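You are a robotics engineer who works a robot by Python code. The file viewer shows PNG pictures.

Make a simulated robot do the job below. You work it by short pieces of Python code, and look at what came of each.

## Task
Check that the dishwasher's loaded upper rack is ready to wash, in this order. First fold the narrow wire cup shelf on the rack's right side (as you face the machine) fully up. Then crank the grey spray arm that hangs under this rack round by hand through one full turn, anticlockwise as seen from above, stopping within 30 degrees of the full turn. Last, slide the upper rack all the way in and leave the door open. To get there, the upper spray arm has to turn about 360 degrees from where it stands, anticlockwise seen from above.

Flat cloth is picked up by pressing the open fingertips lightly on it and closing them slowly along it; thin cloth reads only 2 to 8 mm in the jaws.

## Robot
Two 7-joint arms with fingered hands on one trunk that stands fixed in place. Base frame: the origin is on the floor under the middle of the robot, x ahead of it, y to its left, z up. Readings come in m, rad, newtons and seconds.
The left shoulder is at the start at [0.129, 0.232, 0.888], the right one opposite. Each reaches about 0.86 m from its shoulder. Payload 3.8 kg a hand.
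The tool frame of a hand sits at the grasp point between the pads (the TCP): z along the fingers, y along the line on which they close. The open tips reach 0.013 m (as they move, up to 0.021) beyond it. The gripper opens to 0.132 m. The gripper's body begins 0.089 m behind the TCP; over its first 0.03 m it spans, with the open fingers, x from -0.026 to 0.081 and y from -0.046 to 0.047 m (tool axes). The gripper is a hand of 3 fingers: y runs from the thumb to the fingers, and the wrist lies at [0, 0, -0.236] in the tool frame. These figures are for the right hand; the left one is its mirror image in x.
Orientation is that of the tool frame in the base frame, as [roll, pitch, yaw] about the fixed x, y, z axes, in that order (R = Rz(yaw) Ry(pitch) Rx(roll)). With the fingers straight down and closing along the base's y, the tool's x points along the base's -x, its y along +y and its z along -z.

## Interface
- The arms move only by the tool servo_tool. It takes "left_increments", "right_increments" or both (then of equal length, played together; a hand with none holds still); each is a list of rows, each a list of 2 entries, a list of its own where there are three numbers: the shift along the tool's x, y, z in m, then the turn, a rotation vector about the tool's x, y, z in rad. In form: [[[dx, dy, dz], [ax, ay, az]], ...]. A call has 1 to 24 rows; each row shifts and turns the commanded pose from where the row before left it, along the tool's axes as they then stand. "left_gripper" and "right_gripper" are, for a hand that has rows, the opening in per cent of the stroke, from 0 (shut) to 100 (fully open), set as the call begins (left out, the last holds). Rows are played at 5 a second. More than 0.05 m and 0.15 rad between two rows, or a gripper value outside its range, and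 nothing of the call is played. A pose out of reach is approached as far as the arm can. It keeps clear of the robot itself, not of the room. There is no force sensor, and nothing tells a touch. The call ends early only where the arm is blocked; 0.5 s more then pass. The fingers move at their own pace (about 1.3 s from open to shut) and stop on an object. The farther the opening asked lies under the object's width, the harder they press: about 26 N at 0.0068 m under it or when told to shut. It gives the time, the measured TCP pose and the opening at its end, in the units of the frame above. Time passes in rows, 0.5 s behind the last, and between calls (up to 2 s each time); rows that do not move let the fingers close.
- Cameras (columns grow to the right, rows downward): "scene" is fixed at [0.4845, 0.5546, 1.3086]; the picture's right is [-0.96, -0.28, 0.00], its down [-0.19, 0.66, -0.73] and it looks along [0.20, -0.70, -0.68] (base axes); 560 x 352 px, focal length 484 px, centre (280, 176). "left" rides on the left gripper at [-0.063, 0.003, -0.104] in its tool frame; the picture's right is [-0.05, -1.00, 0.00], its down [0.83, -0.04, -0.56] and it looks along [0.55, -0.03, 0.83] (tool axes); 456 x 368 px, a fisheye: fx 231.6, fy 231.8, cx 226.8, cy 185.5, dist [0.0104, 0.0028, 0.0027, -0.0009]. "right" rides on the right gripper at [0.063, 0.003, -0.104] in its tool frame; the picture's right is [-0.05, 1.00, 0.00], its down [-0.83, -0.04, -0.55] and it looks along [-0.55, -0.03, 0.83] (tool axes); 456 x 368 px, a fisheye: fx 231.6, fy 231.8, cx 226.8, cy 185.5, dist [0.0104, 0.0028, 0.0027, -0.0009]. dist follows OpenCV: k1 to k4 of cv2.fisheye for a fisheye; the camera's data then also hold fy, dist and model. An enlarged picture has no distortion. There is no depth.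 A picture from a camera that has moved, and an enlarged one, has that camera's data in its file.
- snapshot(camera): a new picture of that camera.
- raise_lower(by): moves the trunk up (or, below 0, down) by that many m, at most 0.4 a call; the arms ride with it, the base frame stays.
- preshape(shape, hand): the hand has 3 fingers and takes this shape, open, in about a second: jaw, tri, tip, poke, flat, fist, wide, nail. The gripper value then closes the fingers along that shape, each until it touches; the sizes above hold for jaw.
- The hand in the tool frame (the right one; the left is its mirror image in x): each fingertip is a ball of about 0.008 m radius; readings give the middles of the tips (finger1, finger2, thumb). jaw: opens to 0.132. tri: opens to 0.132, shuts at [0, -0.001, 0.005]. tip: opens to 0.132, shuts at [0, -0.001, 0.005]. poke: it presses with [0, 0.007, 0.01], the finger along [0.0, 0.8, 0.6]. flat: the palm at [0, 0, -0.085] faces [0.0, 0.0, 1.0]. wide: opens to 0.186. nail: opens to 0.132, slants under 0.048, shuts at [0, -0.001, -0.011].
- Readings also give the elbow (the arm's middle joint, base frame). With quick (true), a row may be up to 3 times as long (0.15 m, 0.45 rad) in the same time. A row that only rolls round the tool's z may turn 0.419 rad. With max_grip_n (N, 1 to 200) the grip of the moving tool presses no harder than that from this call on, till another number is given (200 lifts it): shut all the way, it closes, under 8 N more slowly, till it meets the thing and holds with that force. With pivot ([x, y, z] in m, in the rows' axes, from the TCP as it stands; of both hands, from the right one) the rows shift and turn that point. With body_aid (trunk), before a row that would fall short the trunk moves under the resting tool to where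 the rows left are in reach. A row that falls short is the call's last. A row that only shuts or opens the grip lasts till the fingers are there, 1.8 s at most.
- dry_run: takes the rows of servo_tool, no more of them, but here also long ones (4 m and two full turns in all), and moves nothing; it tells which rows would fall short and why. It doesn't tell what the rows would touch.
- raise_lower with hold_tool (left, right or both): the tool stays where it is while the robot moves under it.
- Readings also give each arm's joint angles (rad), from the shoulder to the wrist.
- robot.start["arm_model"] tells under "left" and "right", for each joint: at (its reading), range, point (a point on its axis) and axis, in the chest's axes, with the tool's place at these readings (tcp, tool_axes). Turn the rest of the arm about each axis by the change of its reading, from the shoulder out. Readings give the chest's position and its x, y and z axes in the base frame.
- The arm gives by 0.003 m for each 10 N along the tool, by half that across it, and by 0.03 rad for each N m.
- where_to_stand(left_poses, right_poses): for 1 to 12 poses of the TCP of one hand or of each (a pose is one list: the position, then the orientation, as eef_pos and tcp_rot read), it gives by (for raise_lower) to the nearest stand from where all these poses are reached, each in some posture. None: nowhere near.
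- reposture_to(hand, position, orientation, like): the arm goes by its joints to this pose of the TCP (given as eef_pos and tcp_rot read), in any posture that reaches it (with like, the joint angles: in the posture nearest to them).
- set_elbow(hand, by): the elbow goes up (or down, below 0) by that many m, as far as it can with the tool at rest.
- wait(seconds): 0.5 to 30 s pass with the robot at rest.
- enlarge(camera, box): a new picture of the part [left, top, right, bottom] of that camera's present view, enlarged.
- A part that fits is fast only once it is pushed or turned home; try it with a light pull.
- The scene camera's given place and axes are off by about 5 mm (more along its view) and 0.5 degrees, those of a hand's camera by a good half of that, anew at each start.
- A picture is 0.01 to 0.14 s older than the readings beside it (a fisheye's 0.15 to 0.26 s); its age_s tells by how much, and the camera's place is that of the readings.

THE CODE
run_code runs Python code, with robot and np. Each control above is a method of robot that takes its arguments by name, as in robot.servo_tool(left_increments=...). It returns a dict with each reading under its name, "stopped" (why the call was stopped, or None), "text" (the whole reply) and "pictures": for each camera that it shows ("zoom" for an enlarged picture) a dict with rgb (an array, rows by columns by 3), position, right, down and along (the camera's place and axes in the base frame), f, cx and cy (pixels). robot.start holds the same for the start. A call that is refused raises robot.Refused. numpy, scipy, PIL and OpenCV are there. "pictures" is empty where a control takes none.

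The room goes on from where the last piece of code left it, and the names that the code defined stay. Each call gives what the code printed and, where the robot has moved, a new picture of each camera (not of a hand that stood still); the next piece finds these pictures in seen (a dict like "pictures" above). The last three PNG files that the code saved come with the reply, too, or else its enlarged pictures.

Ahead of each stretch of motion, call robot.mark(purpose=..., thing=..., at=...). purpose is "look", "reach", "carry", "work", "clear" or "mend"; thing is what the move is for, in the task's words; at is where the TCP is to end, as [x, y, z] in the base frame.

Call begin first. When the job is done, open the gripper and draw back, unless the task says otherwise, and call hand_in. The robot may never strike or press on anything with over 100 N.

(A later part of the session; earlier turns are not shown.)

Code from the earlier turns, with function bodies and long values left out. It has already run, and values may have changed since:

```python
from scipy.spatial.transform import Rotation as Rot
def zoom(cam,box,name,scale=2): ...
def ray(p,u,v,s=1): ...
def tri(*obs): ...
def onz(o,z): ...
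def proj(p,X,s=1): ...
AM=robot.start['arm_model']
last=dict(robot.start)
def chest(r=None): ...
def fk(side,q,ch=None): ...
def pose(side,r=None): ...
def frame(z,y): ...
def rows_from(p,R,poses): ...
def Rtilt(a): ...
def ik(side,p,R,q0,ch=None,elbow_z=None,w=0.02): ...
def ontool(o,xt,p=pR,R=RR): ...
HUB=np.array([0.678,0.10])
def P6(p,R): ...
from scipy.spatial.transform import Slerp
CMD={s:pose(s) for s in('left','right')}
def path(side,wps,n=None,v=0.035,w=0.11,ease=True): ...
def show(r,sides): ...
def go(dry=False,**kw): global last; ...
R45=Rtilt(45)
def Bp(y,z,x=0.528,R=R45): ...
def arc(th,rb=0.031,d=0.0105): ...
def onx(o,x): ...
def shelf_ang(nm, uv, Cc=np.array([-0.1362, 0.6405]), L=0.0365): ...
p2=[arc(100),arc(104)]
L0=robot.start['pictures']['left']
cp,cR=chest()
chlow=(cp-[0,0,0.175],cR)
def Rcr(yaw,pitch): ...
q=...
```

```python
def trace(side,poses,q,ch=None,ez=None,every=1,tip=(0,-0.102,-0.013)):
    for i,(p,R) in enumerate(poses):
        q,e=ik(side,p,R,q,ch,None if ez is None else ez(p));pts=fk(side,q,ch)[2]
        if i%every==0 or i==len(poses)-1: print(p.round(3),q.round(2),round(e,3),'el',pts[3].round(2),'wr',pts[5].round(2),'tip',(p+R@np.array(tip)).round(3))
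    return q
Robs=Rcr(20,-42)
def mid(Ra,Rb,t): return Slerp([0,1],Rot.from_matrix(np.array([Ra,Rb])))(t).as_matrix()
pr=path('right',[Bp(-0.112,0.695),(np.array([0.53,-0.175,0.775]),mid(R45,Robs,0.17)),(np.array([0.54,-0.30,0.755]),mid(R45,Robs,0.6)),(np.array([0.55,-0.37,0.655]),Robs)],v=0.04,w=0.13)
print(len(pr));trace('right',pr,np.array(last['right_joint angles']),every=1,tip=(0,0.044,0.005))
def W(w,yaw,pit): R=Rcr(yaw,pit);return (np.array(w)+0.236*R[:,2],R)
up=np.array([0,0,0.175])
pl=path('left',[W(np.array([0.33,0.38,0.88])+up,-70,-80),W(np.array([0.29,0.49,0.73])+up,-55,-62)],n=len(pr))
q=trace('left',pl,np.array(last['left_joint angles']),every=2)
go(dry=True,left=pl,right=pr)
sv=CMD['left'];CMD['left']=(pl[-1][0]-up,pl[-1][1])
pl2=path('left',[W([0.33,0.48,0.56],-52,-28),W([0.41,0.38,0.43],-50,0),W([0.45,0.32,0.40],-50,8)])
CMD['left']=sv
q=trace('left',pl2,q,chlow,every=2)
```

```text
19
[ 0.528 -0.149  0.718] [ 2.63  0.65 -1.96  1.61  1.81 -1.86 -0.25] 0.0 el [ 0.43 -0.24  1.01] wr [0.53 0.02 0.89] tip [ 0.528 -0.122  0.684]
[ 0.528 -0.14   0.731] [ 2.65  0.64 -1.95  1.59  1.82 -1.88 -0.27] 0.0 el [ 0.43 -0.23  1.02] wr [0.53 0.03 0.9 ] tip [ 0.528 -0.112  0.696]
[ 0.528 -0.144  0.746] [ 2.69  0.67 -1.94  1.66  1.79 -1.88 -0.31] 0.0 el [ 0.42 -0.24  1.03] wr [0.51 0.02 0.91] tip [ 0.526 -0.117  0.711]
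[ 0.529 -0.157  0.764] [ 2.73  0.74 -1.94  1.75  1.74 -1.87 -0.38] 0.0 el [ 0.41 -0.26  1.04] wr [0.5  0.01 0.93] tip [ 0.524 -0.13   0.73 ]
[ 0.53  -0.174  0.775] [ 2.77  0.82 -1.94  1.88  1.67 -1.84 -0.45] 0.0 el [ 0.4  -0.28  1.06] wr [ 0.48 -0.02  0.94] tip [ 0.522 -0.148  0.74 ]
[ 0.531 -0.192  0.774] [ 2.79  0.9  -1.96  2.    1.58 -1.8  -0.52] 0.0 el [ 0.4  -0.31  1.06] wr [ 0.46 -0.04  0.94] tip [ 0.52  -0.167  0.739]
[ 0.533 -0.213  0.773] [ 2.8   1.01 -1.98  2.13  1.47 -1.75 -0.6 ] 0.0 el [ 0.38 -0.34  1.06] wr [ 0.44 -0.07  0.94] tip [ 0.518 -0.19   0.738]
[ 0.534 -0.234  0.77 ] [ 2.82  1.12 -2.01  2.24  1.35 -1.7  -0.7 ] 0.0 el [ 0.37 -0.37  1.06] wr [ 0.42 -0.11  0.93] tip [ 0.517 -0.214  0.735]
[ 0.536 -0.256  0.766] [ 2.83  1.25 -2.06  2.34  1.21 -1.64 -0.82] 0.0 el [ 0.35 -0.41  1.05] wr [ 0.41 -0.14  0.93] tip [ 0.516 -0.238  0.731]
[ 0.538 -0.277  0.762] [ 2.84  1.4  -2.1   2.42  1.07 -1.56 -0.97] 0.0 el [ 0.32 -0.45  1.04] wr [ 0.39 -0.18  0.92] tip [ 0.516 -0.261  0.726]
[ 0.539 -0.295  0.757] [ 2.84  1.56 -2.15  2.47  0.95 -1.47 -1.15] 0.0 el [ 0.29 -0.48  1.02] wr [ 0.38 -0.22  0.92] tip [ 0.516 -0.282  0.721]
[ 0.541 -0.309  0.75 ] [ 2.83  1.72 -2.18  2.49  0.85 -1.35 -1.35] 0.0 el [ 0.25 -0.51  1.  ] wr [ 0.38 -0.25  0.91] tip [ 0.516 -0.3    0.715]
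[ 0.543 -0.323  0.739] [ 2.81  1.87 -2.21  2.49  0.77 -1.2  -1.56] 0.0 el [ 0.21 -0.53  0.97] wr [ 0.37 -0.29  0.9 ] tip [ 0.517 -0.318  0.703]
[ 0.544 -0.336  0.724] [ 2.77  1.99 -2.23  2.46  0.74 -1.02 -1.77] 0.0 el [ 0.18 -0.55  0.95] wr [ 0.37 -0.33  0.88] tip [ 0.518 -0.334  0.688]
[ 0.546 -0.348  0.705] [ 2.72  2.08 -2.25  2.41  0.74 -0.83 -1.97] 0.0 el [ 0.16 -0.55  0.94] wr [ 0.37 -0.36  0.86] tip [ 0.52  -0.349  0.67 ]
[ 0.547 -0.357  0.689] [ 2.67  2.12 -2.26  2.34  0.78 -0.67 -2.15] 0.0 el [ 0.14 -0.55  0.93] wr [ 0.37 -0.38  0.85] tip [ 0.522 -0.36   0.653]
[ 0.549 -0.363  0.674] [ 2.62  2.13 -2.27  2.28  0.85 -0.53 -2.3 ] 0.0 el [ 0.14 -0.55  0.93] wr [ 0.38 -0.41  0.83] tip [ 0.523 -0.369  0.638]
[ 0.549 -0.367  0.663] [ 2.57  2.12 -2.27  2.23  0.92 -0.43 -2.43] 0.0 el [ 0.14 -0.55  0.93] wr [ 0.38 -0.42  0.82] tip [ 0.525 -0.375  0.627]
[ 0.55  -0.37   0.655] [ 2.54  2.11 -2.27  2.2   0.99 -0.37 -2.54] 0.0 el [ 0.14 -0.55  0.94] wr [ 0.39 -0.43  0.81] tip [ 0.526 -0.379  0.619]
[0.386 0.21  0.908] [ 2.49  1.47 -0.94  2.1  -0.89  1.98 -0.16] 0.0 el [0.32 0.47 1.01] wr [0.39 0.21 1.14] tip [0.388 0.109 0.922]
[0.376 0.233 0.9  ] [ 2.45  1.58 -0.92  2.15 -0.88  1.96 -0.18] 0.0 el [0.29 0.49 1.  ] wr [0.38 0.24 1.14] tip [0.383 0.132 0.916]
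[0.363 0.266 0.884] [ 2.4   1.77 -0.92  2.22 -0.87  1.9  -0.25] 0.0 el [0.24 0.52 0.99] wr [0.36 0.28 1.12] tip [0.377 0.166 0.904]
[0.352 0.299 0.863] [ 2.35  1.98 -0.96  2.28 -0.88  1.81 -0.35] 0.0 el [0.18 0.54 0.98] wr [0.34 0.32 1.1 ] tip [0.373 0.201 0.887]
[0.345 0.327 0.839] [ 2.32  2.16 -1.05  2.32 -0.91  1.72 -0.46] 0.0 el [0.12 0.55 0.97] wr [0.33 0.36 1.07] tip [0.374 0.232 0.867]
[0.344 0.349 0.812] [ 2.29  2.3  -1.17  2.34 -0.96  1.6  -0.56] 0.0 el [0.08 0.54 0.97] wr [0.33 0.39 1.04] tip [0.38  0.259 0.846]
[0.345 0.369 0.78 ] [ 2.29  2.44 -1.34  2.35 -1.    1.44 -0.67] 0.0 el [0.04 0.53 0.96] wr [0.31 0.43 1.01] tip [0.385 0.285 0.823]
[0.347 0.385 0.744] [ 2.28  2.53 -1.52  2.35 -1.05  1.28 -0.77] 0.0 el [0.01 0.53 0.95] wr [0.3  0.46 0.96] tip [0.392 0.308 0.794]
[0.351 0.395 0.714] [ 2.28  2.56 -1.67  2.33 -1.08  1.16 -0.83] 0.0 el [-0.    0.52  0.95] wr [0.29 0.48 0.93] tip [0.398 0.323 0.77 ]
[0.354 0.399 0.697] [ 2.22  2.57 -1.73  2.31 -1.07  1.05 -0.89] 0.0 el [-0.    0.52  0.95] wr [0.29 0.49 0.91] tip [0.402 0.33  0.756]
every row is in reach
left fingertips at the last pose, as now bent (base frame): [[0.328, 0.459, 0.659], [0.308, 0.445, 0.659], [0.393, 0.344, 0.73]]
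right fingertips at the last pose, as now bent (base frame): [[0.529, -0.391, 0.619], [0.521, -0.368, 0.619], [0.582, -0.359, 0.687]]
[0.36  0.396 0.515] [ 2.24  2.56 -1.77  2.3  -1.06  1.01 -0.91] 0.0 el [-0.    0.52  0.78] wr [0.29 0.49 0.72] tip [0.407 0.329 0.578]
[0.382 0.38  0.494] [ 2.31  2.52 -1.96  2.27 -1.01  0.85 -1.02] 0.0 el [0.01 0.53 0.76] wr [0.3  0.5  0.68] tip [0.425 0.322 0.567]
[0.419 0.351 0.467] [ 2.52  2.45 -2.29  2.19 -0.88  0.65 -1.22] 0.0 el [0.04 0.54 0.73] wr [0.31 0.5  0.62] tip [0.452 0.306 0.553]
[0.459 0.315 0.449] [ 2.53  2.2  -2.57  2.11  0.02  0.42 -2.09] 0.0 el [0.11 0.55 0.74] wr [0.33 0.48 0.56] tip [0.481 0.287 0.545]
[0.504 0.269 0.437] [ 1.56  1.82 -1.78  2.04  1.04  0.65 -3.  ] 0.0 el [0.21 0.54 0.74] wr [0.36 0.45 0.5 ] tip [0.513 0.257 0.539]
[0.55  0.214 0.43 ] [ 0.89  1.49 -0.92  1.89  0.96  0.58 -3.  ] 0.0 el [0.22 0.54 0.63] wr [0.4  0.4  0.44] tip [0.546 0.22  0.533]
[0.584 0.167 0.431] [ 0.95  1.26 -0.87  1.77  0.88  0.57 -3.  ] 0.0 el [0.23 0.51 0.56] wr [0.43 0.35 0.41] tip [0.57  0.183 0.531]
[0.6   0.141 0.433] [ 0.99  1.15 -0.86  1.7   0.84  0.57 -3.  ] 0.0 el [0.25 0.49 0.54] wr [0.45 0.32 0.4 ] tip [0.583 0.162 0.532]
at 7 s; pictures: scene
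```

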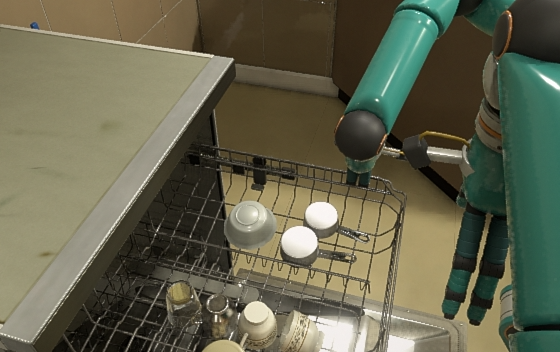

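```python
rng=np.random.default_rng(0)
def flip(R): return R@np.diag([-1,-1,1.])
def sols(side,p,R,ch,ez,n=14):
    lo,hi=np.array(AM[side]['range']).T;out=[]
    for _ in range(n):
        q0=rng.uniform(lo,hi);q0[:4]=[1.0,0.8,-0.5,1.8]
        q,e=ik(side,p,R,q0,ch,ez,w=0.3)
        if e<2e-3 and not any(np.abs(q-o).max()<0.2 for o in out): out.append(q)
    return out
for nm,f in(('thumb',lambda R:R),('fingers',flip)):
  for yaw,pit in((-50,5),(-25,10),(0,10)):
    for ez in(0.45,0.55):
        R=Rcr(yaw,pit);p=np.array([*HUB,0.527])-R@[0,-0.102,-0.013]
        for q in sols('left',p,f(R),chlow,ez,8): print(nm,yaw,pit,ez,q.round(2),fk('left',q,chlow)[2][3].round(2))
```

```text
thumb -50 5 0.45 [ 1.04  0.68 -0.4   1.38  2.64 -0.43  1.2 ] [0.27 0.38 0.45]
thumb -50 5 0.45 [ 1.04  0.68 -0.4   1.38 -0.5   0.42 -1.95] [0.27 0.38 0.45]
thumb -50 5 0.55 [ 1.39  1.   -1.18  1.4   0.99  0.56 -2.99] [0.34 0.43 0.55]
thumb -50 5 0.55 [ 1.39  1.   -1.18  1.4  -2.15 -0.56  0.15] [0.34 0.43 0.55]
thumb -25 10 0.45 [ 1.07  0.69 -0.69  1.51  1.56  0.46  2.29] [0.27 0.38 0.45]
thumb -25 10 0.45 [ 1.07  0.69 -0.69  1.51 -1.58 -0.47 -0.85] [0.27 0.38 0.45]
thumb -25 10 0.45 [ 1.16 -0.4   0.86  1.51  1.24 -0.89  1.33] [0.22 0.08 0.43]
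thumb -25 10 0.55 [ 1.5   0.92 -1.44  1.53  1.94  0.95  2.42] [0.36 0.4  0.55]
thumb -25 10 0.55 [ 1.5   0.92 -1.44  1.53 -1.2  -0.96 -0.72] [0.36 0.4  0.55]
thumb 0 10 0.45 [ 1.19  0.59 -0.9   1.51  2.    1.05  1.83] [0.3  0.34 0.45]
thumb 0 10 0.45 [ 0.98 -0.4   0.44  1.49  2.15 -0.22  0.47] [0.18 0.09 0.42]
thumb 0 10 0.45 [ 1.19  0.59 -0.9   1.51 -1.14 -1.05 -1.31] [0.3  0.34 0.45]
thumb 0 10 0.45 [ 0.98 -0.4   0.44  1.49 -0.99  0.22 -2.67] [0.18 0.09 0.42]
thumb 0 10 0.55 [ 1.64  0.74 -1.6   1.52  2.38  1.46  2.13] [0.39 0.34 0.55]
fingers -50 5 0.45 [ 1.04  0.68 -0.4   1.38 -0.51  0.43  1.2 ] [0.27 0.38 0.45]
fingers -50 5 0.45 [ 1.04  0.68 -0.4   1.38  2.64 -0.43 -1.94] [0.27 0.38 0.45]
fingers -50 5 0.55 [ 1.39  1.   -1.18  1.4   0.99  0.56  0.15] [0.34 0.43 0.55]
fingers -25 10 0.45 [ 1.07  0.69 -0.69  1.51  1.56  0.46 -0.85] [0.27 0.38 0.45]
fingers -25 10 0.45 [ 1.07  0.69 -0.69  1.51 -1.58 -0.47  2.29] [0.27 0.38 0.45]
fingers -25 10 0.55 [ 1.5   0.92 -1.44  1.53  1.94  0.96 -0.72] [0.36 0.4  0.55]
fingers -25 10 0.55 [ 1.5   0.92 -1.44  1.53 -1.2  -0.96  2.42] [0.36 0.4  0.55]
fingers 0 10 0.45 [ 1.19  0.59 -0.9   1.51 -1.14 -1.05  1.83] [0.3  0.34 0.45]
fingers 0 10 0.45 [ 0.98 -0.4   0.44  1.49 -0.98  0.22  0.47] [0.18 0.09 0.42]
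fingers 0 10 0.45 [ 1.19  0.59 -0.9   1.51  2.    1.05 -1.31] [0.3  0.34 0.45]
fingers 0 10 0.55 [ 1.64  0.74 -1.6   1.52  2.38  1.46 -1.01] [0.39 0.34 0.55]
fingers 0 10 0.55 [ 1.64  0.74 -1.6   1.51 -0.76 -1.46  2.14] [0.39 0.34 0.55]
at 7 s; pictures: none, as the robot has not moved
```

```python
def spheres(side,q,ch,wide=True):
    p,R,pts=fk(side,q,ch);sx=-1 if side=='left' else 1;S=[]
    for t in np.linspace(0,1,6): S.append((*(pts[1]*(1-t)+pts[3]*t),0.06,0))
    for t in np.linspace(0,1,9): S.append((*(pts[3]*(1-t)+pts[5]*t),0.056-0.01*t,1))
    for z in(-0.2,-0.16,-0.125): S.append((*(p+R@[0,0,z]),0.046,2))
    S.append((*(p+R@[sx*0.066,0,-0.11]),0.024,2))
    yy=(0.03,0.065,0.085,0.102) if wide else (0.026,0.054,0.066,0.075); zz=(-0.095,-0.06,-0.037,-0.013) if wide else(-0.095,-0.053,-0.023,0.005)
    for k,(y,z) in enumerate(zip(yy,zz)):
        for x,s in((0,-1),(0.012,1),(-0.012,1)): S.append((*(p+R@[x,s*y,z]),(0.015,0.012,0.01,0.008)[k],3 if k<2 else 4))
    return np.array(S)
def dbox(P,lo,hi):
    d=np.maximum(np.array(lo)-P,P-np.array(hi));return np.linalg.norm(np.maximum(d,0),axis=1)+np.minimum(d.max(1),0)
def clear(side,q,ch,wide=True):
    S=spheres(side,q,ch,wide);P=S[:,:3];r=S[:,3]
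    rack=(dbox(P,[0.43,-0.17,0.56],[0.97,0.36,0.73])-r).min()
    door=(dbox(P,[0.21,-0.2,0.1],[0.8,0.39,0.215])-r).min()
    mach=(dbox(P,[0.79,-0.21,0.0],[1.4,0.41,0.37])-r).min()
    d=np.c_[np.linalg.norm(P[:,:2]-HUB,axis=1)-0.22,np.abs(P[:,2]-0.528)-0.015]
    disk=(np.linalg.norm(np.maximum(d,0),axis=1)+np.minimum(d.max(1),0)-r)[S[:,4]<4].min()
    return np.round([rack,disk,door,mach],3)
q0=np.array(last['left_joint angles']);chn=chest()
for P,yaw,pit in(((0.42,0.45,0.44),-55,-10),((0.36,0.40,0.44),-55,-30),((0.45,0.45,0.44),-45,-20),((0.35,0.35,0.44),-55,-40),((0.50,0.48,0.44),-60,-10)):
  for ez in(0.46,0.54):
    R=Rcr(yaw,pit);qa,e=ik('left',np.array(P),R,np.array([0.6,1.0,0.1,1.8,-0.9,1.0,-1.7]),chlow,ez,w=0.3)
    o=[]
    for ch in(chn,chlow):
        qs=[q0+(qa-q0)*t for t in np.linspace(0,1,21)];T=np.array([fk('left',q,ch)[0] for q in qs])
        o.append((np.min([clear('left',q,ch)[0] for q in qs]),np.linalg.norm(np.diff(T,axis=0),axis=1).sum().round(2),T[[5,10,15]].round(2).tolist()))
    print(P,yaw,pit,ez,qa.round(2),round(e,3),fk('left',qa,chlow)[2][3].round(2),'\n   ',o)
```

```text
(0.42, 0.45, 0.44) -55 -10 0.46 [ 0.32  0.69  0.86  1.53 -1.04  1.58 -1.42] 0.0 [0.05 0.46 0.46] 
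    [(np.float64(-0.081), np.float64(0.53), [[0.42, 0.15, 0.87], [0.46, 0.15, 0.82], [0.49, 0.25, 0.74]]), (np.float64(-0.102), np.float64(0.53), [[0.42, 0.15, 0.7], [0.46, 0.15, 0.65], [0.49, 0.25, 0.56]])]
(0.42, 0.45, 0.44) -55 -10 0.54 [ 0.07  0.96  0.58  1.51 -0.64  1.29 -1.68] 0.0 [0.02 0.52 0.54] 
    [(np.float64(-0.066), np.float64(0.51), [[0.41, 0.15, 0.85], [0.44, 0.16, 0.79], [0.47, 0.25, 0.71]]), (np.float64(-0.111), np.float64(0.51), [[0.41, 0.15, 0.67], [0.44, 0.16, 0.62], [0.47, 0.25, 0.54]])]
(0.36, 0.4, 0.44) -55 -30 0.46 [ 0.17  0.57  0.96  2.01 -1.32  1.61 -1.12] 0.0 [-0.01  0.44  0.46] 
    [(np.float64(-0.042), np.float64(0.49), [[0.41, 0.14, 0.85], [0.42, 0.14, 0.79], [0.44, 0.22, 0.71]]), (np.float64(-0.1), np.float64(0.49), [[0.41, 0.14, 0.67], [0.42, 0.14, 0.62], [0.44, 0.22, 0.54]])]
(0.36, 0.4, 0.44) -55 -30 0.54 [-0.09  0.79  0.81  2.   -1.11  1.27 -1.25] 0.0 [-0.04  0.49  0.54] 
    [(np.float64(-0.035), np.float64(0.49), [[0.4, 0.14, 0.83], [0.41, 0.14, 0.76], [0.42, 0.22, 0.69]]), (np.float64(-0.101), np.float64(0.49), [[0.4, 0.14, 0.65], [0.41, 0.14, 0.59], [0.42, 0.22, 0.51]])]
(0.45, 0.45, 0.44) -45 -20 0.46 [ 0.3   0.68  0.87  1.73 -1.26  1.39 -1.2 ] 0.0 [0.04 0.46 0.46] 
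    [(np.float64(-0.09), np.float64(0.56), [[0.42, 0.14, 0.86], [0.47, 0.13, 0.82], [0.51, 0.23, 0.74]]), (np.float64(-0.115), np.float64(0.56), [[0.42, 0.14, 0.69], [0.47, 0.13, 0.64], [0.51, 0.23, 0.56]])]
(0.45, 0.45, 0.44) -45 -20 0.54 [ 0.04  0.93  0.66  1.72 -0.91  1.05 -1.38] 0.0 [0.01 0.51 0.54] 
    [(np.float64(-0.072), np.float64(0.55), [[0.41, 0.14, 0.85], [0.45, 0.14, 0.79], [0.5, 0.23, 0.71]]), (np.float64(-0.108), np.float64(0.55), [[0.41, 0.14, 0.67], [0.45, 0.14, 0.62], [0.5, 0.23, 0.54]])]
(0.35, 0.35, 0.44) -55 -40 0.46 [ 0.15  0.56  0.9   2.28 -1.49  1.6  -0.9 ] 0.0 [-0.01  0.43  0.46] 
    [(np.float64(-0.03), np.float64(0.46), [[0.4, 0.14, 0.83], [0.4, 0.13, 0.77], [0.41, 0.19, 0.7]]), (np.float64(-0.083), np.float64(0.46), [[0.4, 0.14, 0.66], [0.4, 0.13, 0.59], [0.41, 0.19, 0.53]])]
(0.35, 0.35, 0.44) -55 -40 0.54 [-0.1   0.78  0.8   2.27 -1.36  1.25 -0.95] 0.0 [-0.05  0.49  0.54] 
    [(np.float64(-0.039), np.float64(0.46), [[0.4, 0.14, 0.82], [0.4, 0.13, 0.75], [0.4, 0.19, 0.68]]), (np.float64(-0.081), np.float64(0.46), [[0.4, 0.14, 0.64], [0.4, 0.13, 0.57], [0.4, 0.19, 0.5]])]
(0.5, 0.48, 0.44) -60 -10 0.46 [ 0.83  0.74  1.04  1.09 -1.48  1.96 -1.46] 0.0 [0.2  0.45 0.46] 
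    [(np.float64(-0.002), np.float64(0.59), [[0.46, 0.17, 0.93], [0.53, 0.21, 0.9], [0.57, 0.33, 0.79]]), (np.float64(-0.077), np.float64(0.59), [[0.46, 0.17, 0.75], [0.53, 0.21, 0.73], [0.57, 0.33, 0.62]])]
(0.5, 0.48, 0.44) -60 -10 0.54 [ 0.48  1.11  0.37  1.07 -0.67  1.5  -1.71] 0.0 [0.14 0.52 0.54] 
    [(np.float64(-0.058), np.float64(0.52), [[0.43, 0.17, 0.88], [0.49, 0.2, 0.83], [0.54, 0.3, 0.73]]), (np.float64(-0.093), np.float64(0.52), [[0.43, 0.17, 0.7], [0.49, 0.2, 0.65], [0.54, 0.3, 0.56]])]
at 7 s; pictures: none, as the robot has not moved
```

```python
def trace(side,poses,q,ch=None,ez=None,every=1,wide=True):
    ch=ch or chest()
    for i,(p,R) in enumerate(poses):
        q,e=ik(side,p,R,q,ch,None if ez is None else ez(p),w=0.1);pts=fk(side,q,ch)[2]
        if i%every==0 or i==len(poses)-1: print(p.round(3),q.round(2),round(e,3),'el',pts[3].round(2),'wr',pts[5].round(2),'clr',clear(side,q,ch,wide))
    return q
for wp in ([W([0.37,0.47,1.06],-70,-78),W([0.34,0.60,0.80],-55,-42)],[W([0.40,0.50,1.03],-75,-65),W([0.33,0.64,0.70],-60,-20)]):
    pl=path('left',wp,n=18)
    q=trace('left',pl,q0,every=3);print()
```

```text
[0.389 0.217 0.909] [ 2.48  1.49 -0.93  2.09 -0.9   1.99 -0.18] 0.0 el [0.31 0.47 1.  ] wr [0.39 0.22 1.15] clr [0.186 0.421 0.623 0.668]
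[0.387 0.296 0.897] [ 2.38  1.79 -0.93  2.1  -0.92  1.96 -0.41] 0.0 el [0.23 0.52 0.99] wr [0.38 0.31 1.13] clr [0.175 0.417 0.621 0.66 ]
[0.387 0.387 0.863] [ 2.29  2.12 -1.07  2.04 -0.99  1.83 -0.73] 0.0 el [0.13 0.54 0.98] wr [0.38 0.42 1.1 ] clr [0.154 0.402 0.62  0.636]
[0.388 0.429 0.817] [ 2.26  2.3  -1.28  2.02 -1.    1.62 -0.88] 0.0 el [0.08 0.54 0.97] wr [0.36 0.49 1.05] clr [0.12  0.379 0.594 0.603]
[0.405 0.448 0.747] [ 2.29  2.41 -1.65  1.97 -0.9   1.26 -1.12] 0.0 el [0.05 0.54 0.95] wr [0.34 0.55 0.95] clr [0.074 0.338 0.501 0.543]
[0.431 0.456 0.67 ] [ 2.41  2.37 -2.07  1.85 -0.71  0.98 -1.41] 0.0 el [0.06 0.55 0.93] wr [0.34 0.59 0.84] clr [0.038 0.287 0.406 0.469]
[0.441 0.456 0.642] [ 2.5   2.34 -2.26  1.79 -0.6   0.91 -1.55] 0.0 el [0.07 0.55 0.92] wr [0.34 0.6  0.8 ] clr [0.04  0.269 0.373 0.443]

[0.391 0.217 0.907] [ 2.47  1.49 -0.93  2.09 -0.9   1.98 -0.2 ] 0.0 el [0.31 0.47 1.  ] wr [0.39 0.22 1.14] clr [0.182 0.419 0.623 0.663]
[0.405 0.294 0.885] [ 2.32  1.83 -0.95  2.07 -0.94  1.86 -0.52] 0.0 el [0.22 0.53 0.98] wr [0.4  0.33 1.12] clr [0.15  0.407 0.62  0.631]
[0.421 0.382 0.84 ] [ 2.21  2.14 -1.17  1.95 -0.91  1.62 -0.92] 0.0 el [0.13 0.54 0.98] wr [0.4  0.46 1.06] clr [0.144 0.385 0.601 0.583]
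[0.43  0.418 0.785] [ 2.19  2.27 -1.48  1.88 -0.76  1.34 -1.22] 0.0 el [0.09 0.54 0.97] wr [0.39 0.54 0.98] clr [0.115 0.355 0.528 0.528]
[0.437 0.439 0.715] [ 2.26  2.29 -1.94  1.77 -0.45  1.12 -1.65] 0.0 el [0.08 0.55 0.95] wr [0.36 0.61 0.86] clr [0.069 0.31  0.435 0.463]
[0.441 0.447 0.645] [ 2.49  2.18 -2.53  1.58  0.    1.1  -2.15] 0.0 el [0.11 0.55 0.93] wr [0.34 0.64 0.74] clr [0.053 0.277 0.348 0.412]
[0.441 0.448 0.619] [ 2.2   1.96 -2.57  1.51  0.44  1.21 -2.51] 0.0 el [0.17 0.55 0.94] wr [0.33 0.64 0.7 ] clr [0.06  0.269 0.318 0.396]
at 7 s; pictures: none, as the robot has not moved
```

```python
for w1 in (W([0.37,0.50,1.06],-70,-82),W([0.35,0.58,1.03],-65,-78),W([0.31,0.60,1.0],-60,-75)):
  pl=path('left',[w1],n=12);q1=q0
  for p,R in pl: q1,e=ik('left',p,R,q1)
  print('stage1',w1[0].round(2),q1.round(2),round(e,3))
  for P,yaw,pit,ez in(((0.42,0.47,0.44),-50,-25,0.48),((0.46,0.50,0.44),-50,-20,0.48),((0.46,0.50,0.44),-45,-20,0.53)):
    R=Rcr(yaw,pit);qa,e=ik('left',np.array(P),R,np.array([0.6,1.0,0.1,1.8,-0.9,1.0,-1.7]),chlow,ez,w=0.3)
    qs=[q1+(qa-q1)*t for t in np.linspace(0,1,21)];T=np.array([fk('left',q,chn)[0] for q in qs])
    print('  ',P,qa.round(2),np.min([clear('left',q,chn,False)[0] for q in qs]),np.linalg.norm(np.diff(T,axis=0),axis=1).sum().round(2),T[[5,10,15]].round(2).tolist(),clear('left',qa,chlow))
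```

```text
stage1 [0.38 0.47 0.83] [ 2.23  2.27 -1.23  1.94 -1.09  1.75 -0.95] 0.0
   (0.42, 0.47, 0.44) [ 0.25  0.75  0.91  1.67 -1.24  1.51 -1.24] -0.04 0.53 [[0.47, 0.37, 0.81], [0.51, 0.28, 0.76], [0.51, 0.31, 0.7]] [0.081 0.246 0.171 0.382]
   (0.46, 0.5, 0.44) [ 0.41  0.81  0.88  1.42 -1.21  1.57 -1.34] -0.006 0.53 [[0.48, 0.39, 0.83], [0.54, 0.31, 0.79], [0.55, 0.34, 0.72]] [0.116 0.257 0.184 0.358]
   (0.46, 0.5, 0.44) [ 0.16  0.95  0.71  1.5  -0.94  1.23 -1.42] -0.028 0.53 [[0.47, 0.38, 0.81], [0.52, 0.3, 0.75], [0.53, 0.32, 0.69]] [0.118 0.256 0.182 0.357]
stage1 [0.37 0.54 0.8 ] [ 2.23  2.36 -1.39  1.78 -1.1   1.67 -1.15] 0.0
   (0.42, 0.47, 0.44) [ 0.25  0.75  0.91  1.67 -1.24  1.51 -1.24] -0.024 0.57 [[0.49, 0.43, 0.8], [0.52, 0.31, 0.74], [0.52, 0.31, 0.69]] [0.081 0.246 0.171 0.382]
   (0.46, 0.5, 0.44) [ 0.41  0.81  0.88  1.42 -1.21  1.57 -1.34] 0.002 0.56 [[0.49, 0.44, 0.82], [0.55, 0.34, 0.77], [0.55, 0.35, 0.71]] [0.116 0.257 0.184 0.358]
   (0.46, 0.5, 0.44) [ 0.16  0.95  0.71  1.5  -0.94  1.23 -1.42] -0.02 0.55 [[0.49, 0.44, 0.79], [0.53, 0.33, 0.73], [0.54, 0.34, 0.67]] [0.118 0.256 0.182 0.357]
stage1 [0.34 0.55 0.77] [ 2.27  2.48 -1.51  1.83 -1.09  1.59 -1.17] 0.0
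   (0.42, 0.47, 0.44) [ 0.25  0.75  0.91  1.67 -1.24  1.51 -1.24] -0.023 0.6 [[0.47, 0.45, 0.79], [0.52, 0.32, 0.74], [0.52, 0.31, 0.69]] [0.081 0.246 0.171 0.382]
   (0.46, 0.5, 0.44) [ 0.41  0.81  0.88  1.42 -1.21  1.57 -1.34] 0.005 0.59 [[0.48, 0.47, 0.81], [0.55, 0.35, 0.77], [0.56, 0.35, 0.71]] [0.116 0.257 0.184 0.358]
   (0.46, 0.5, 0.44) [ 0.16  0.95  0.71  1.5  -0.94  1.23 -1.42] -0.023 0.58 [[0.47, 0.46, 0.79], [0.53, 0.34, 0.73], [0.54, 0.33, 0.67]] [0.118 0.256 0.182 0.357]
at 7 s; pictures: none, as the robot has not moved
```

```python
Rrest=frame([0.25,0,-1],[0,1,0])
pr=path('right',[Bp(-0.112,0.695),(np.array([0.53,-0.175,0.775]),mid(R45,Rrest,0.25)),(np.array([0.53,-0.34,0.785]),Rrest)],n=16)
pl=path('left',[W([0.36,0.47,1.05],-70,-76),W([0.31,0.60,0.79],-52,-40)],n=16)
trace('right',pr,np.array(last['right_joint angles']),every=3,wide=False)
trace('left',pl,q0,every=3,wide=False)
for s,pp in(('left',pl),('right',pr)):
    rr=np.array(rows_from(*CMD[s],pp));print(np.linalg.norm(rr,axis=2).max(0))
go(dry=True,left=pl,right=pr)
```

```text
[ 0.528 -0.154  0.714] [ 2.62  0.67 -1.97  1.62  1.8  -1.85 -0.25] 0.0 el [ 0.43 -0.24  1.01] wr [0.53 0.01 0.88] clr [-0.073  0.159  0.435  0.373]
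[ 0.529 -0.147  0.75 ] [ 2.69  0.73 -1.92  1.65  1.83 -1.85 -0.27] 0.0 el [ 0.42 -0.25  1.03] wr [0.52 0.01 0.93] clr [-0.041  0.201  0.474  0.404]
[ 0.53  -0.193  0.778] [ 2.76  1.02 -1.88  1.84  1.78 -1.75 -0.33] 0.0 el [ 0.39 -0.34  1.05] wr [ 0.51 -0.08  0.98] clr [-0.002  0.247  0.513  0.435]
[ 0.53  -0.244  0.783] [ 2.77  1.32 -1.85  1.98  1.72 -1.62 -0.44] 0.0 el [ 0.34 -0.43  1.04] wr [ 0.49 -0.17  1.01] clr [0.016 0.278 0.531 0.451]
[ 0.53  -0.303  0.785] [ 2.76  1.63 -1.84  2.04  1.7  -1.51 -0.65] 0.0 el [ 0.28 -0.5   1.01] wr [ 0.48 -0.28  1.01] clr [0.063 0.316 0.547 0.466]
[ 0.53  -0.34   0.785] [ 2.75  1.79 -1.84  2.01  1.73 -1.44 -0.82] 0.0 el [ 0.24 -0.52  0.99] wr [ 0.47 -0.34  1.01] clr [0.098 0.342 0.558 0.476]
[0.388 0.219 0.908] [ 2.48  1.5  -0.93  2.1  -0.9   1.99 -0.19] 0.0 el [0.31 0.47 1.  ] wr [0.39 0.22 1.14] clr [0.167 0.413 0.623 0.653]
[0.382 0.309 0.887] [ 2.36  1.88 -0.95  2.13 -0.92  1.91 -0.46] 0.0 el [0.21 0.53 0.98] wr [0.38 0.33 1.12] clr [0.146 0.405 0.621 0.64 ]
[0.38  0.399 0.841] [ 2.28  2.22 -1.16  2.08 -0.98  1.73 -0.79] 0.0 el [0.1  0.54 0.97] wr [0.36 0.44 1.07] clr [0.117 0.385 0.602 0.611]
[0.384 0.435 0.78 ] [ 2.29  2.42 -1.48  2.05 -0.95  1.41 -1.  ] 0.0 el [0.04 0.54 0.96] wr [0.34 0.52 0.99] clr [0.071 0.355 0.53  0.563]
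[0.405 0.454 0.694] [ 2.4   2.47 -1.96  1.95 -0.82  1.06 -1.29] 0.0 el [0.03 0.54 0.93] wr [0.32 0.58 0.87] clr [0.037 0.304 0.43  0.487]
[0.421 0.458 0.638] [ 2.58  2.46 -2.3   1.83 -0.69  0.92 -1.5 ] 0.0 el [0.04 0.54 0.89] wr [0.31 0.6  0.79] clr [0.049 0.271 0.367 0.44 ]
[0.03824442 0.1096241 ]
[0.02337864 0.07062587]
every row is in reach
left fingertips at the last pose, as now bent (base frame): [[0.405, 0.5, 0.58], [0.386, 0.485, 0.58], [0.453, 0.418, 0.695]]
right fingertips at the last pose, as now bent (base frame): [[0.52, -0.294, 0.778], [0.543, -0.294, 0.784], [0.532, -0.385, 0.782]]
at 7 s; pictures: scene
```

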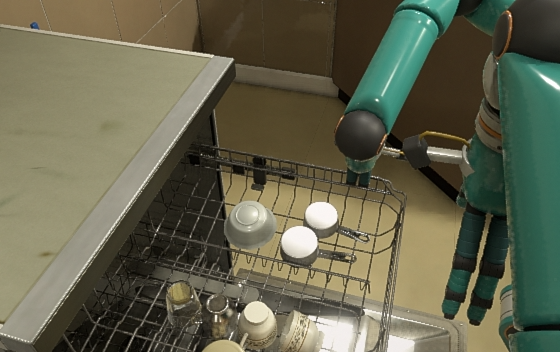

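```python
robot.mark(purpose='reach',thing='upper spray arm',at=pl[-1][0].round(3).tolist())
r=go(left=pl,right=pr)
print(r['chest position'],r['trunk travel left (down, up)'])
zoom('scene',[185,130,330,215],'s10')
```

```text
t 11.0 stopped None
left [0.4232 0.4569 0.6407] err [ 0.0019 -0.0006  0.0024] 0.005 open 0.1317 elbow [0.0541, 0.5444, 0.929] q [2.332, 2.381, -2.183, 1.845, -0.469, 0.855, -1.651]
  tips [[-0.0117, 0.0738, 0.0052], [0.0125, 0.0741, 0.0051], [0.0005, -0.0748, 0.0039]] [[0.4059, 0.4985, 0.5808], [0.3866, 0.4839, 0.5806], [0.454, 0.4162, 0.6955]]
right [ 0.5307 -0.3392  0.7872] err [0.0007 0.0008 0.0022] 0.006 open 0.0737 elbow [0.2415, -0.5214, 0.976] q [2.587, 1.787, -1.62, 2.004, 1.735, -1.494, -0.815]
  tips [[0.0123, 0.0437, 0.0065], [-0.0121, 0.044, 0.0062], [0.0001, -0.0462, 0.0034]] [[0.5203, -0.2955, 0.778], [0.5439, -0.2952, 0.7841], [0.5314, -0.3854, 0.7838]]
[0.0817, -0.0003, 0.8819] [-0.179, 0.302]
s10 (352, 560, 3) {'position': array([0.4845, 0.5546, 1.3086]), 'right': array([-0.9599, -0.2803,  0.    ]), 'down': array([-0.1913,  0.6552, -0.7308]), 'along': array([ 0.2049, -0.7015, -0.6825]), 'f': 1867.5, 'cx': 366.9, 'cy': 189.5, 'age_s': 0.043}
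at 11 s; pictures: scene, right, left, s10.png
```

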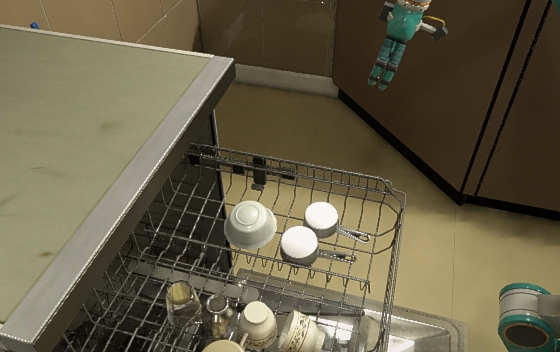

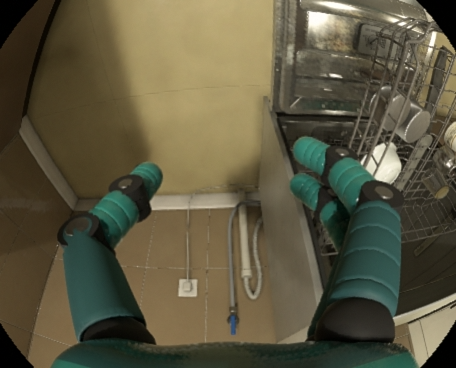

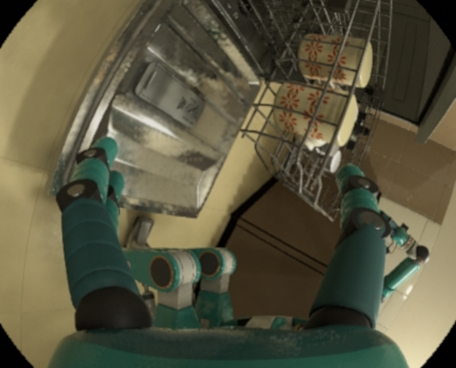

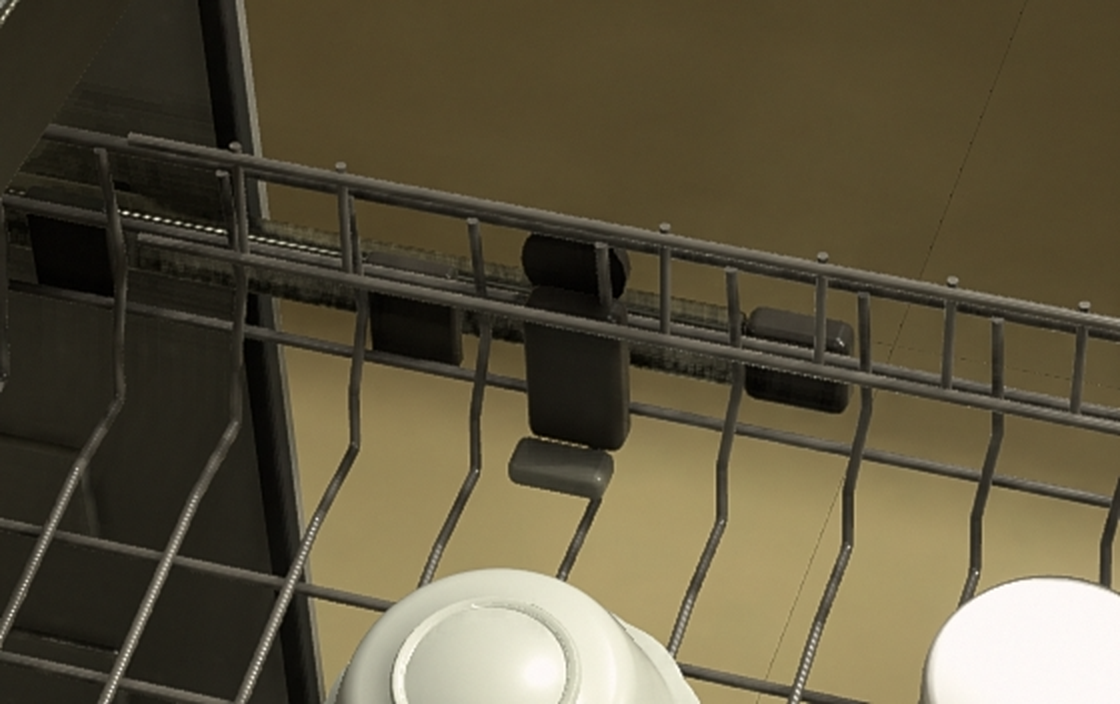

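```python
L1=seen['left'];S1=seen['scene'];R1=seen['right']
zoom('left',[110,170,270,330],'k1')
zoom('left',[230,0,400,230],'k2')
zoom('right',[350,10,456,220],'k3')
```

```text
k1 (456, 456, 3) {'position': array([0.4213, 0.5605, 0.7041]), 'right': array([ 0.4321, -0.477 ,  0.7653]), 'down': array([-0.9011, -0.1932,  0.3883]), 'along': array([-0.0373, -0.8575, -0.5133]), 'f': 526.8, 'cx': 339.7, 'cy': 38.2, 'age_s': 0.2}
k2 (456, 456, 3) {'position': array([0.4213, 0.5605, 0.7041]), 'right': array([ 0.4321, -0.477 ,  0.7653]), 'down': array([-0.9011, -0.1932,  0.3883]), 'along': array([-0.0373, -0.8575, -0.5133]), 'f': 286.5, 'cx': 44.7, 'cy': 387.2, 'age_s': 0.2}
k3 (456, 456, 3) {'position': array([ 0.4452, -0.3378,  0.8737]), 'right': array([0.0521, 0.9985, 0.0126]), 'down': array([ 0.6748, -0.0445,  0.7367]), 'along': array([ 0.7362, -0.0299, -0.6762]), 'f': 192.4, 'cx': 43.1, 'cy': 412.5, 'age_s': 0.167}
at 11 s; pictures: k1.png, k2.png, k3.png
```

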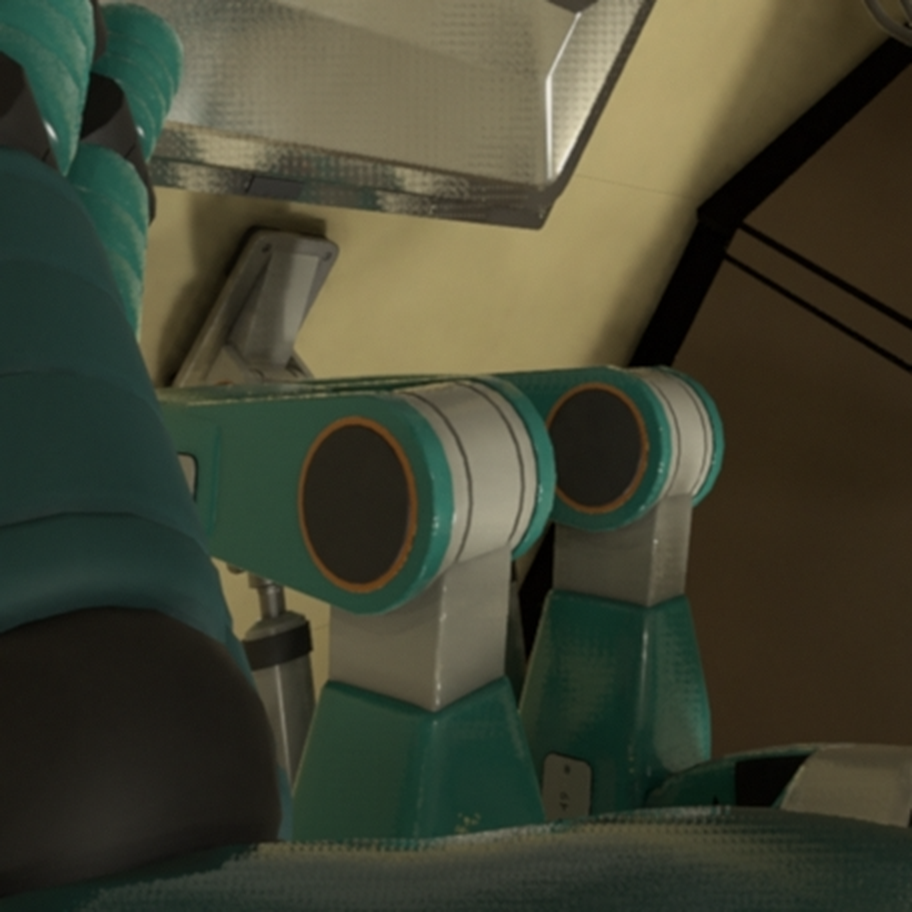

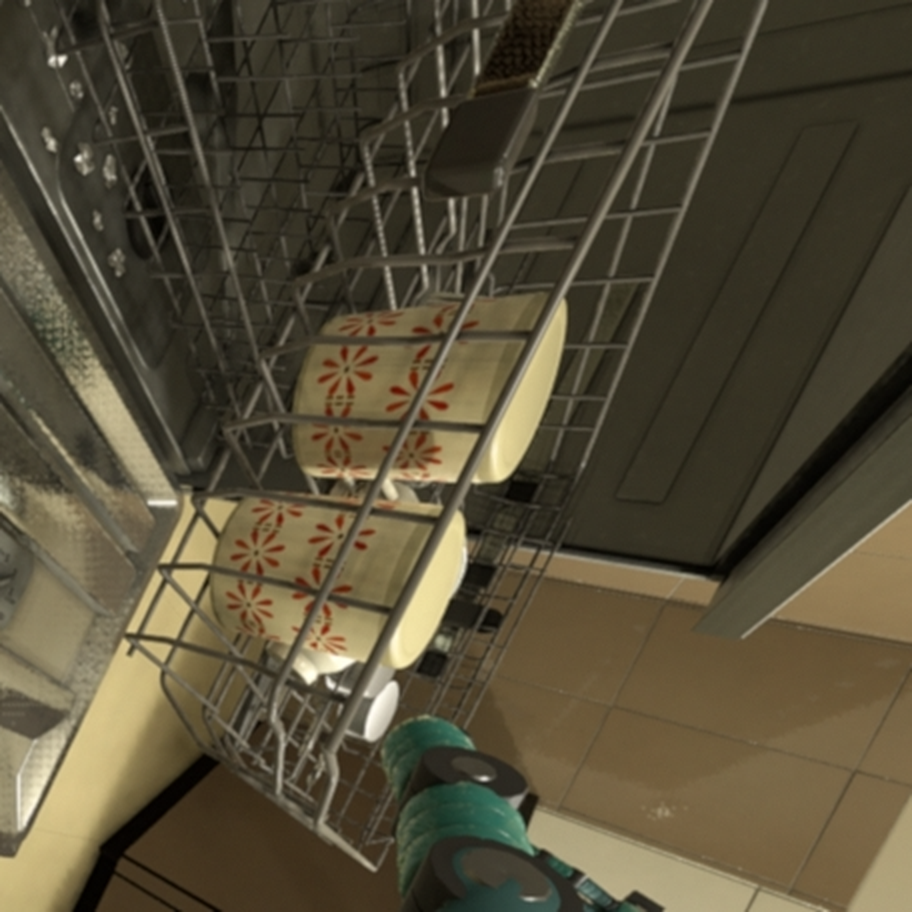

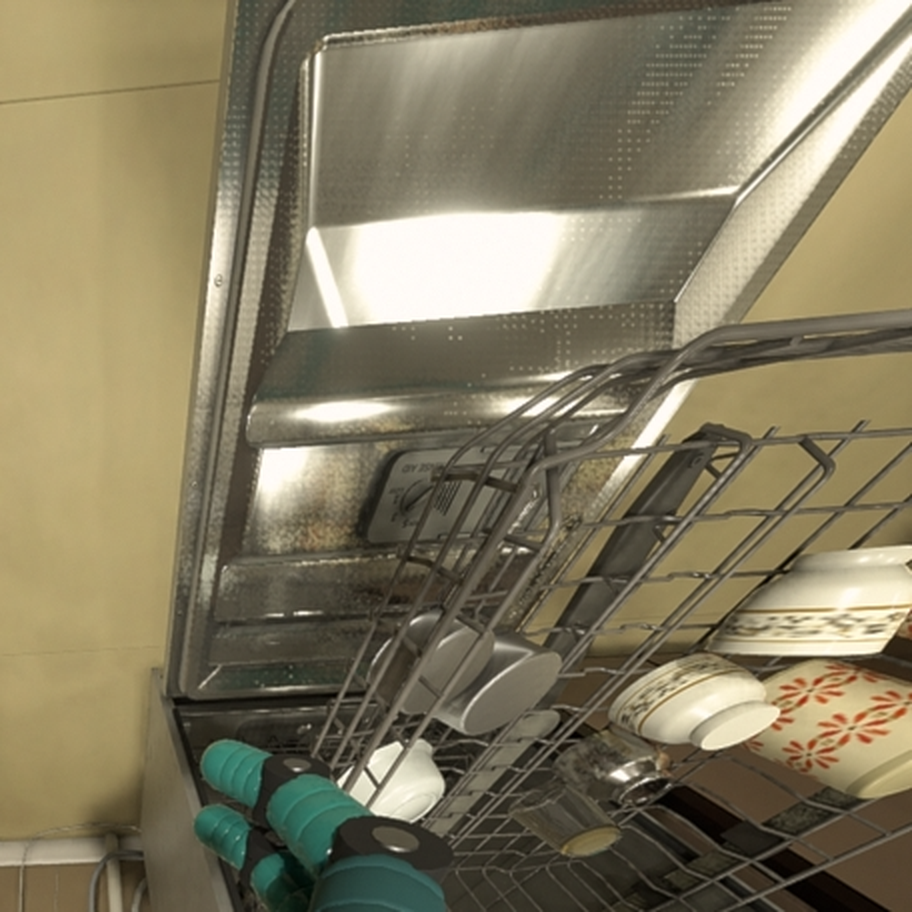

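```python
print('knee',tri(('k1',357,503),(S1,534,337)))
print('door corner',tri(('k1',543,226),(L0,327,122)))
print('rack low left',tri(('k2',130,655),('l3',376,432)))
print('top corner left',tri(('k2',330,757),('l3',155,465)))
print('blade tip',tri(('k3',706,426),('l4',345,800),('s4',628,518)))
print('duct end',tri(('k3',548,712),('s5',551,250)))
```

```text
knee (array([ 0.0051, -0.1605,  0.1985]), [0.0598, 0.0598])
door corner (array([ 0.2175, -0.2003,  0.1883]), [0.0005, 0.0005])
rack low left (array([0.4701, 0.3171, 0.5494]), [0.0031, 0.0031])
top corner left (array([0.4551, 0.3444, 0.662 ]), [0.0015, 0.0015])
blade tip (array([0.4708, 0.0588, 0.5273]), [0.0036, 0.0035, 0.0021])
duct end (array([0.6614, 0.0918, 0.5536]), [0.002, 0.002])
at 11 s; pictures: none, as the robot has not moved
```

```python
print('right knee inner disc',tri(('k1',595,447),(S1,534,337)))
def ony(o,y):
    p,d=ray(*o); return (p+d*(y-p[1])/d[1]).round(4)
X=tri(('k1',595,447),(S1,534,337))[0]
for y in(0.13,0.15,0.17): print(y,ony(('k1',357,503),y),ony(('k1',360,395),y),ony(('k1',160,403),y),ony(('k1',215,555),y))
zoom('left',[90,190,200,340],'k4')
zoom('scene',[470,270,560,352],'k5')
```

```text
right knee inner disc (array([ 0.1336, -0.0732,  0.3904]), [0.0093, 0.0093])
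0.13 [0.13   0.13   0.3819] [0.1753 0.13   0.3532] [0.0871 0.13   0.2175] [0.0481 0.13   0.3087]
0.15 [0.1435 0.15   0.3969] [0.1867 0.15   0.3695] [0.1026 0.15   0.2401] [0.0655 0.15   0.3271]
0.17 [0.1571 0.17   0.4119] [0.1982 0.17   0.3858] [0.1181 0.17   0.2627] [0.0828 0.17   0.3454]
k4 (456, 456, 3) {'position': array([0.4213, 0.5605, 0.7041]), 'right': array([ 0.4321, -0.477 ,  0.7653]), 'down': array([-0.9011, -0.1932,  0.3883]), 'along': array([-0.0373, -0.8575, -0.5133]), 'f': 513.4, 'cx': 464.0, 'cy': -10.1, 'age_s': 0.2}
k5 (352, 560, 3) {'position': array([0.4845, 0.5546, 1.3086]), 'right': array([-0.9599, -0.2803,  0.    ]), 'down': array([-0.1913,  0.6552, -0.7308]), 'along': array([ 0.2049, -0.7015, -0.6825]), 'f': 2075.8, 'cx': -642.0, 'cy': -403.5, 'age_s': 0.043}
at 11 s; pictures: k4.png, k5.png
```

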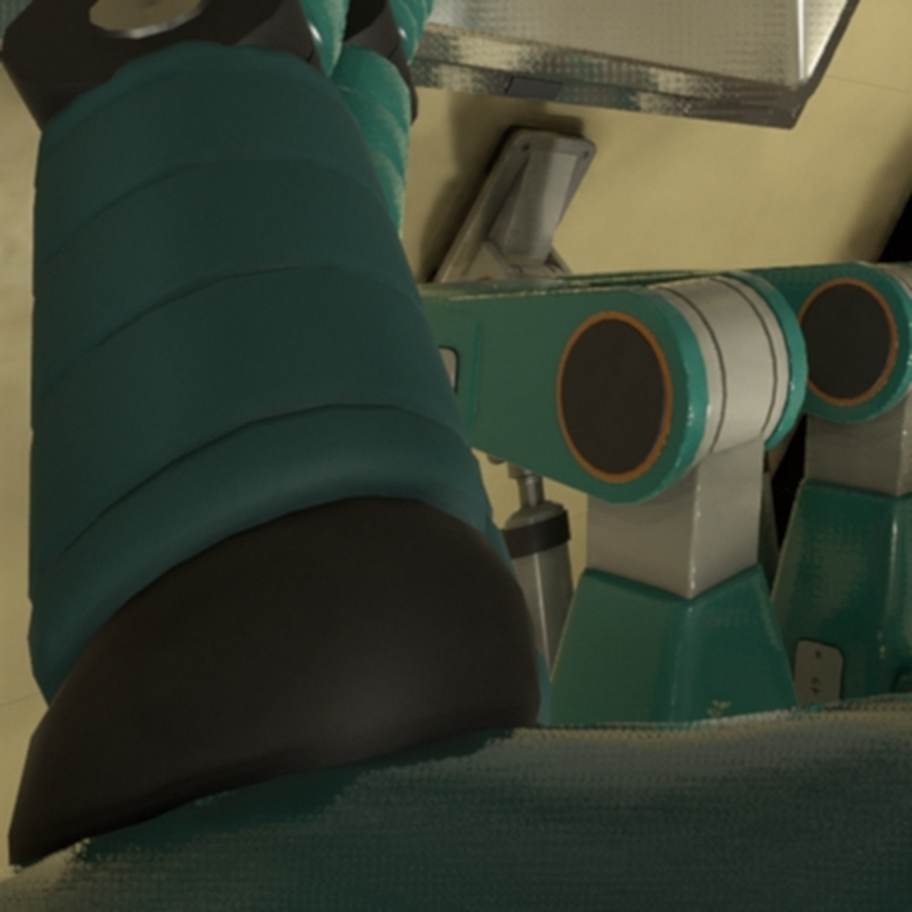

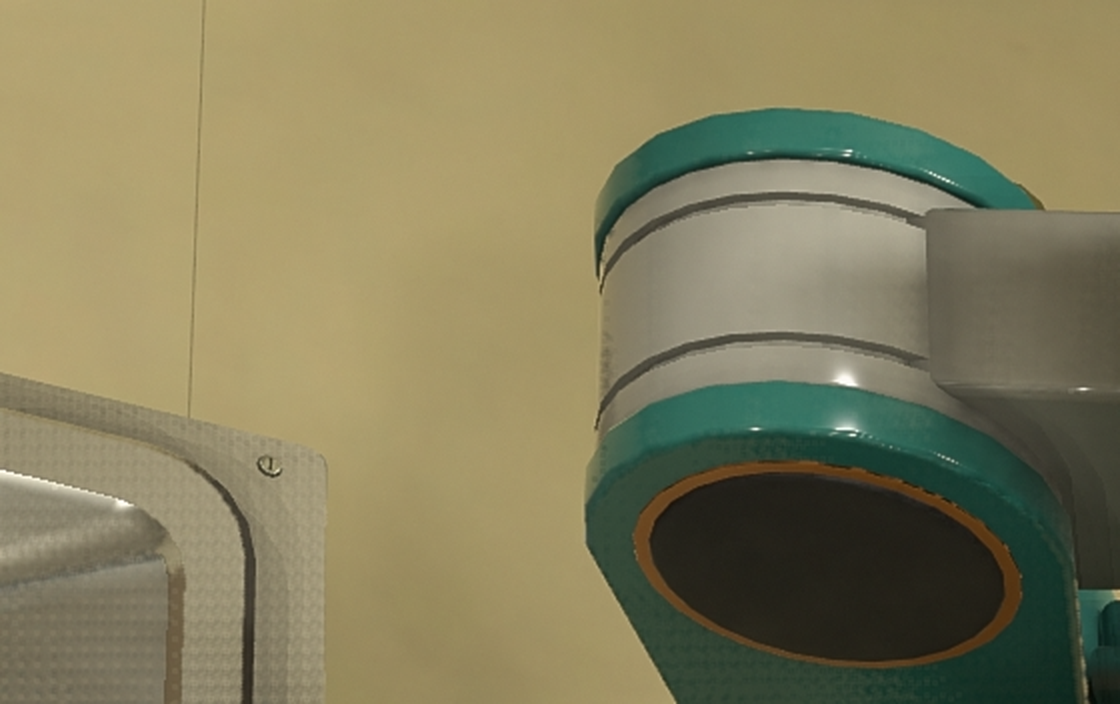

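```python
robot.mark(purpose='reach',thing='upper spray arm',at=[0.423,0.457,0.466])
r=robot.raise_lower(by=-0.175);last={**last,**r}
for s in CMD: CMD[s]=pose(s)
show(r,['left','right']);print(r['chest position'],r['chest axes'],r['trunk travel left (down, up)'])
print(fk('left',last['left_joint angles'])[2].round(3),fk('left',last['left_joint angles'])[0])
```

```text
t 13.6 stopped None
left [0.4215 0.4589 0.4652] err [0. 0. 0.] 0.0 open 0.1317 elbow [0.1062, 0.5274, 0.824] q [1.908, 2.433, -1.936, 1.944, -0.058, 0.81, -2.058]
  tips [[-0.0117, 0.0738, 0.0052], [0.0125, 0.0741, 0.0051], [0.0005, -0.0748, 0.0039]] [[0.404, 0.5005, 0.4054], [0.3846, 0.4859, 0.4053], [0.4525, 0.4181, 0.5198]]
right [ 0.5313 -0.3393  0.6118] err [0. 0. 0.] 0.0 open 0.0737 elbow [0.2553, -0.5377, 0.7858] q [1.963, 1.929, -0.773, 2.161, 1.778, -1.56, -0.75]
  tips [[0.0123, 0.0437, 0.0065], [-0.0121, 0.044, 0.0062], [0.0001, -0.0462, 0.0034]] [[0.5209, -0.2956, 0.6026], [0.5445, -0.2953, 0.6087], [0.532, -0.3855, 0.6084]]
[0.1296, -0.0001, 0.7131] [[0.6736, 0.0, -0.7391], [0.0, 1.0, 0.0], [0.7391, 0.0, 0.6736]] [-0.004, 0.477]
[[0.143 0.174 0.698]
 [0.175 0.235 0.702]
 [0.148 0.318 0.743]
 [0.104 0.527 0.822]
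 [0.17  0.57  0.76 ]
 [0.31  0.601 0.618]
 [0.336 0.568 0.582]] [0.4210634  0.45836651 0.46523301]
at 14 s; pictures: scene, right, left
```

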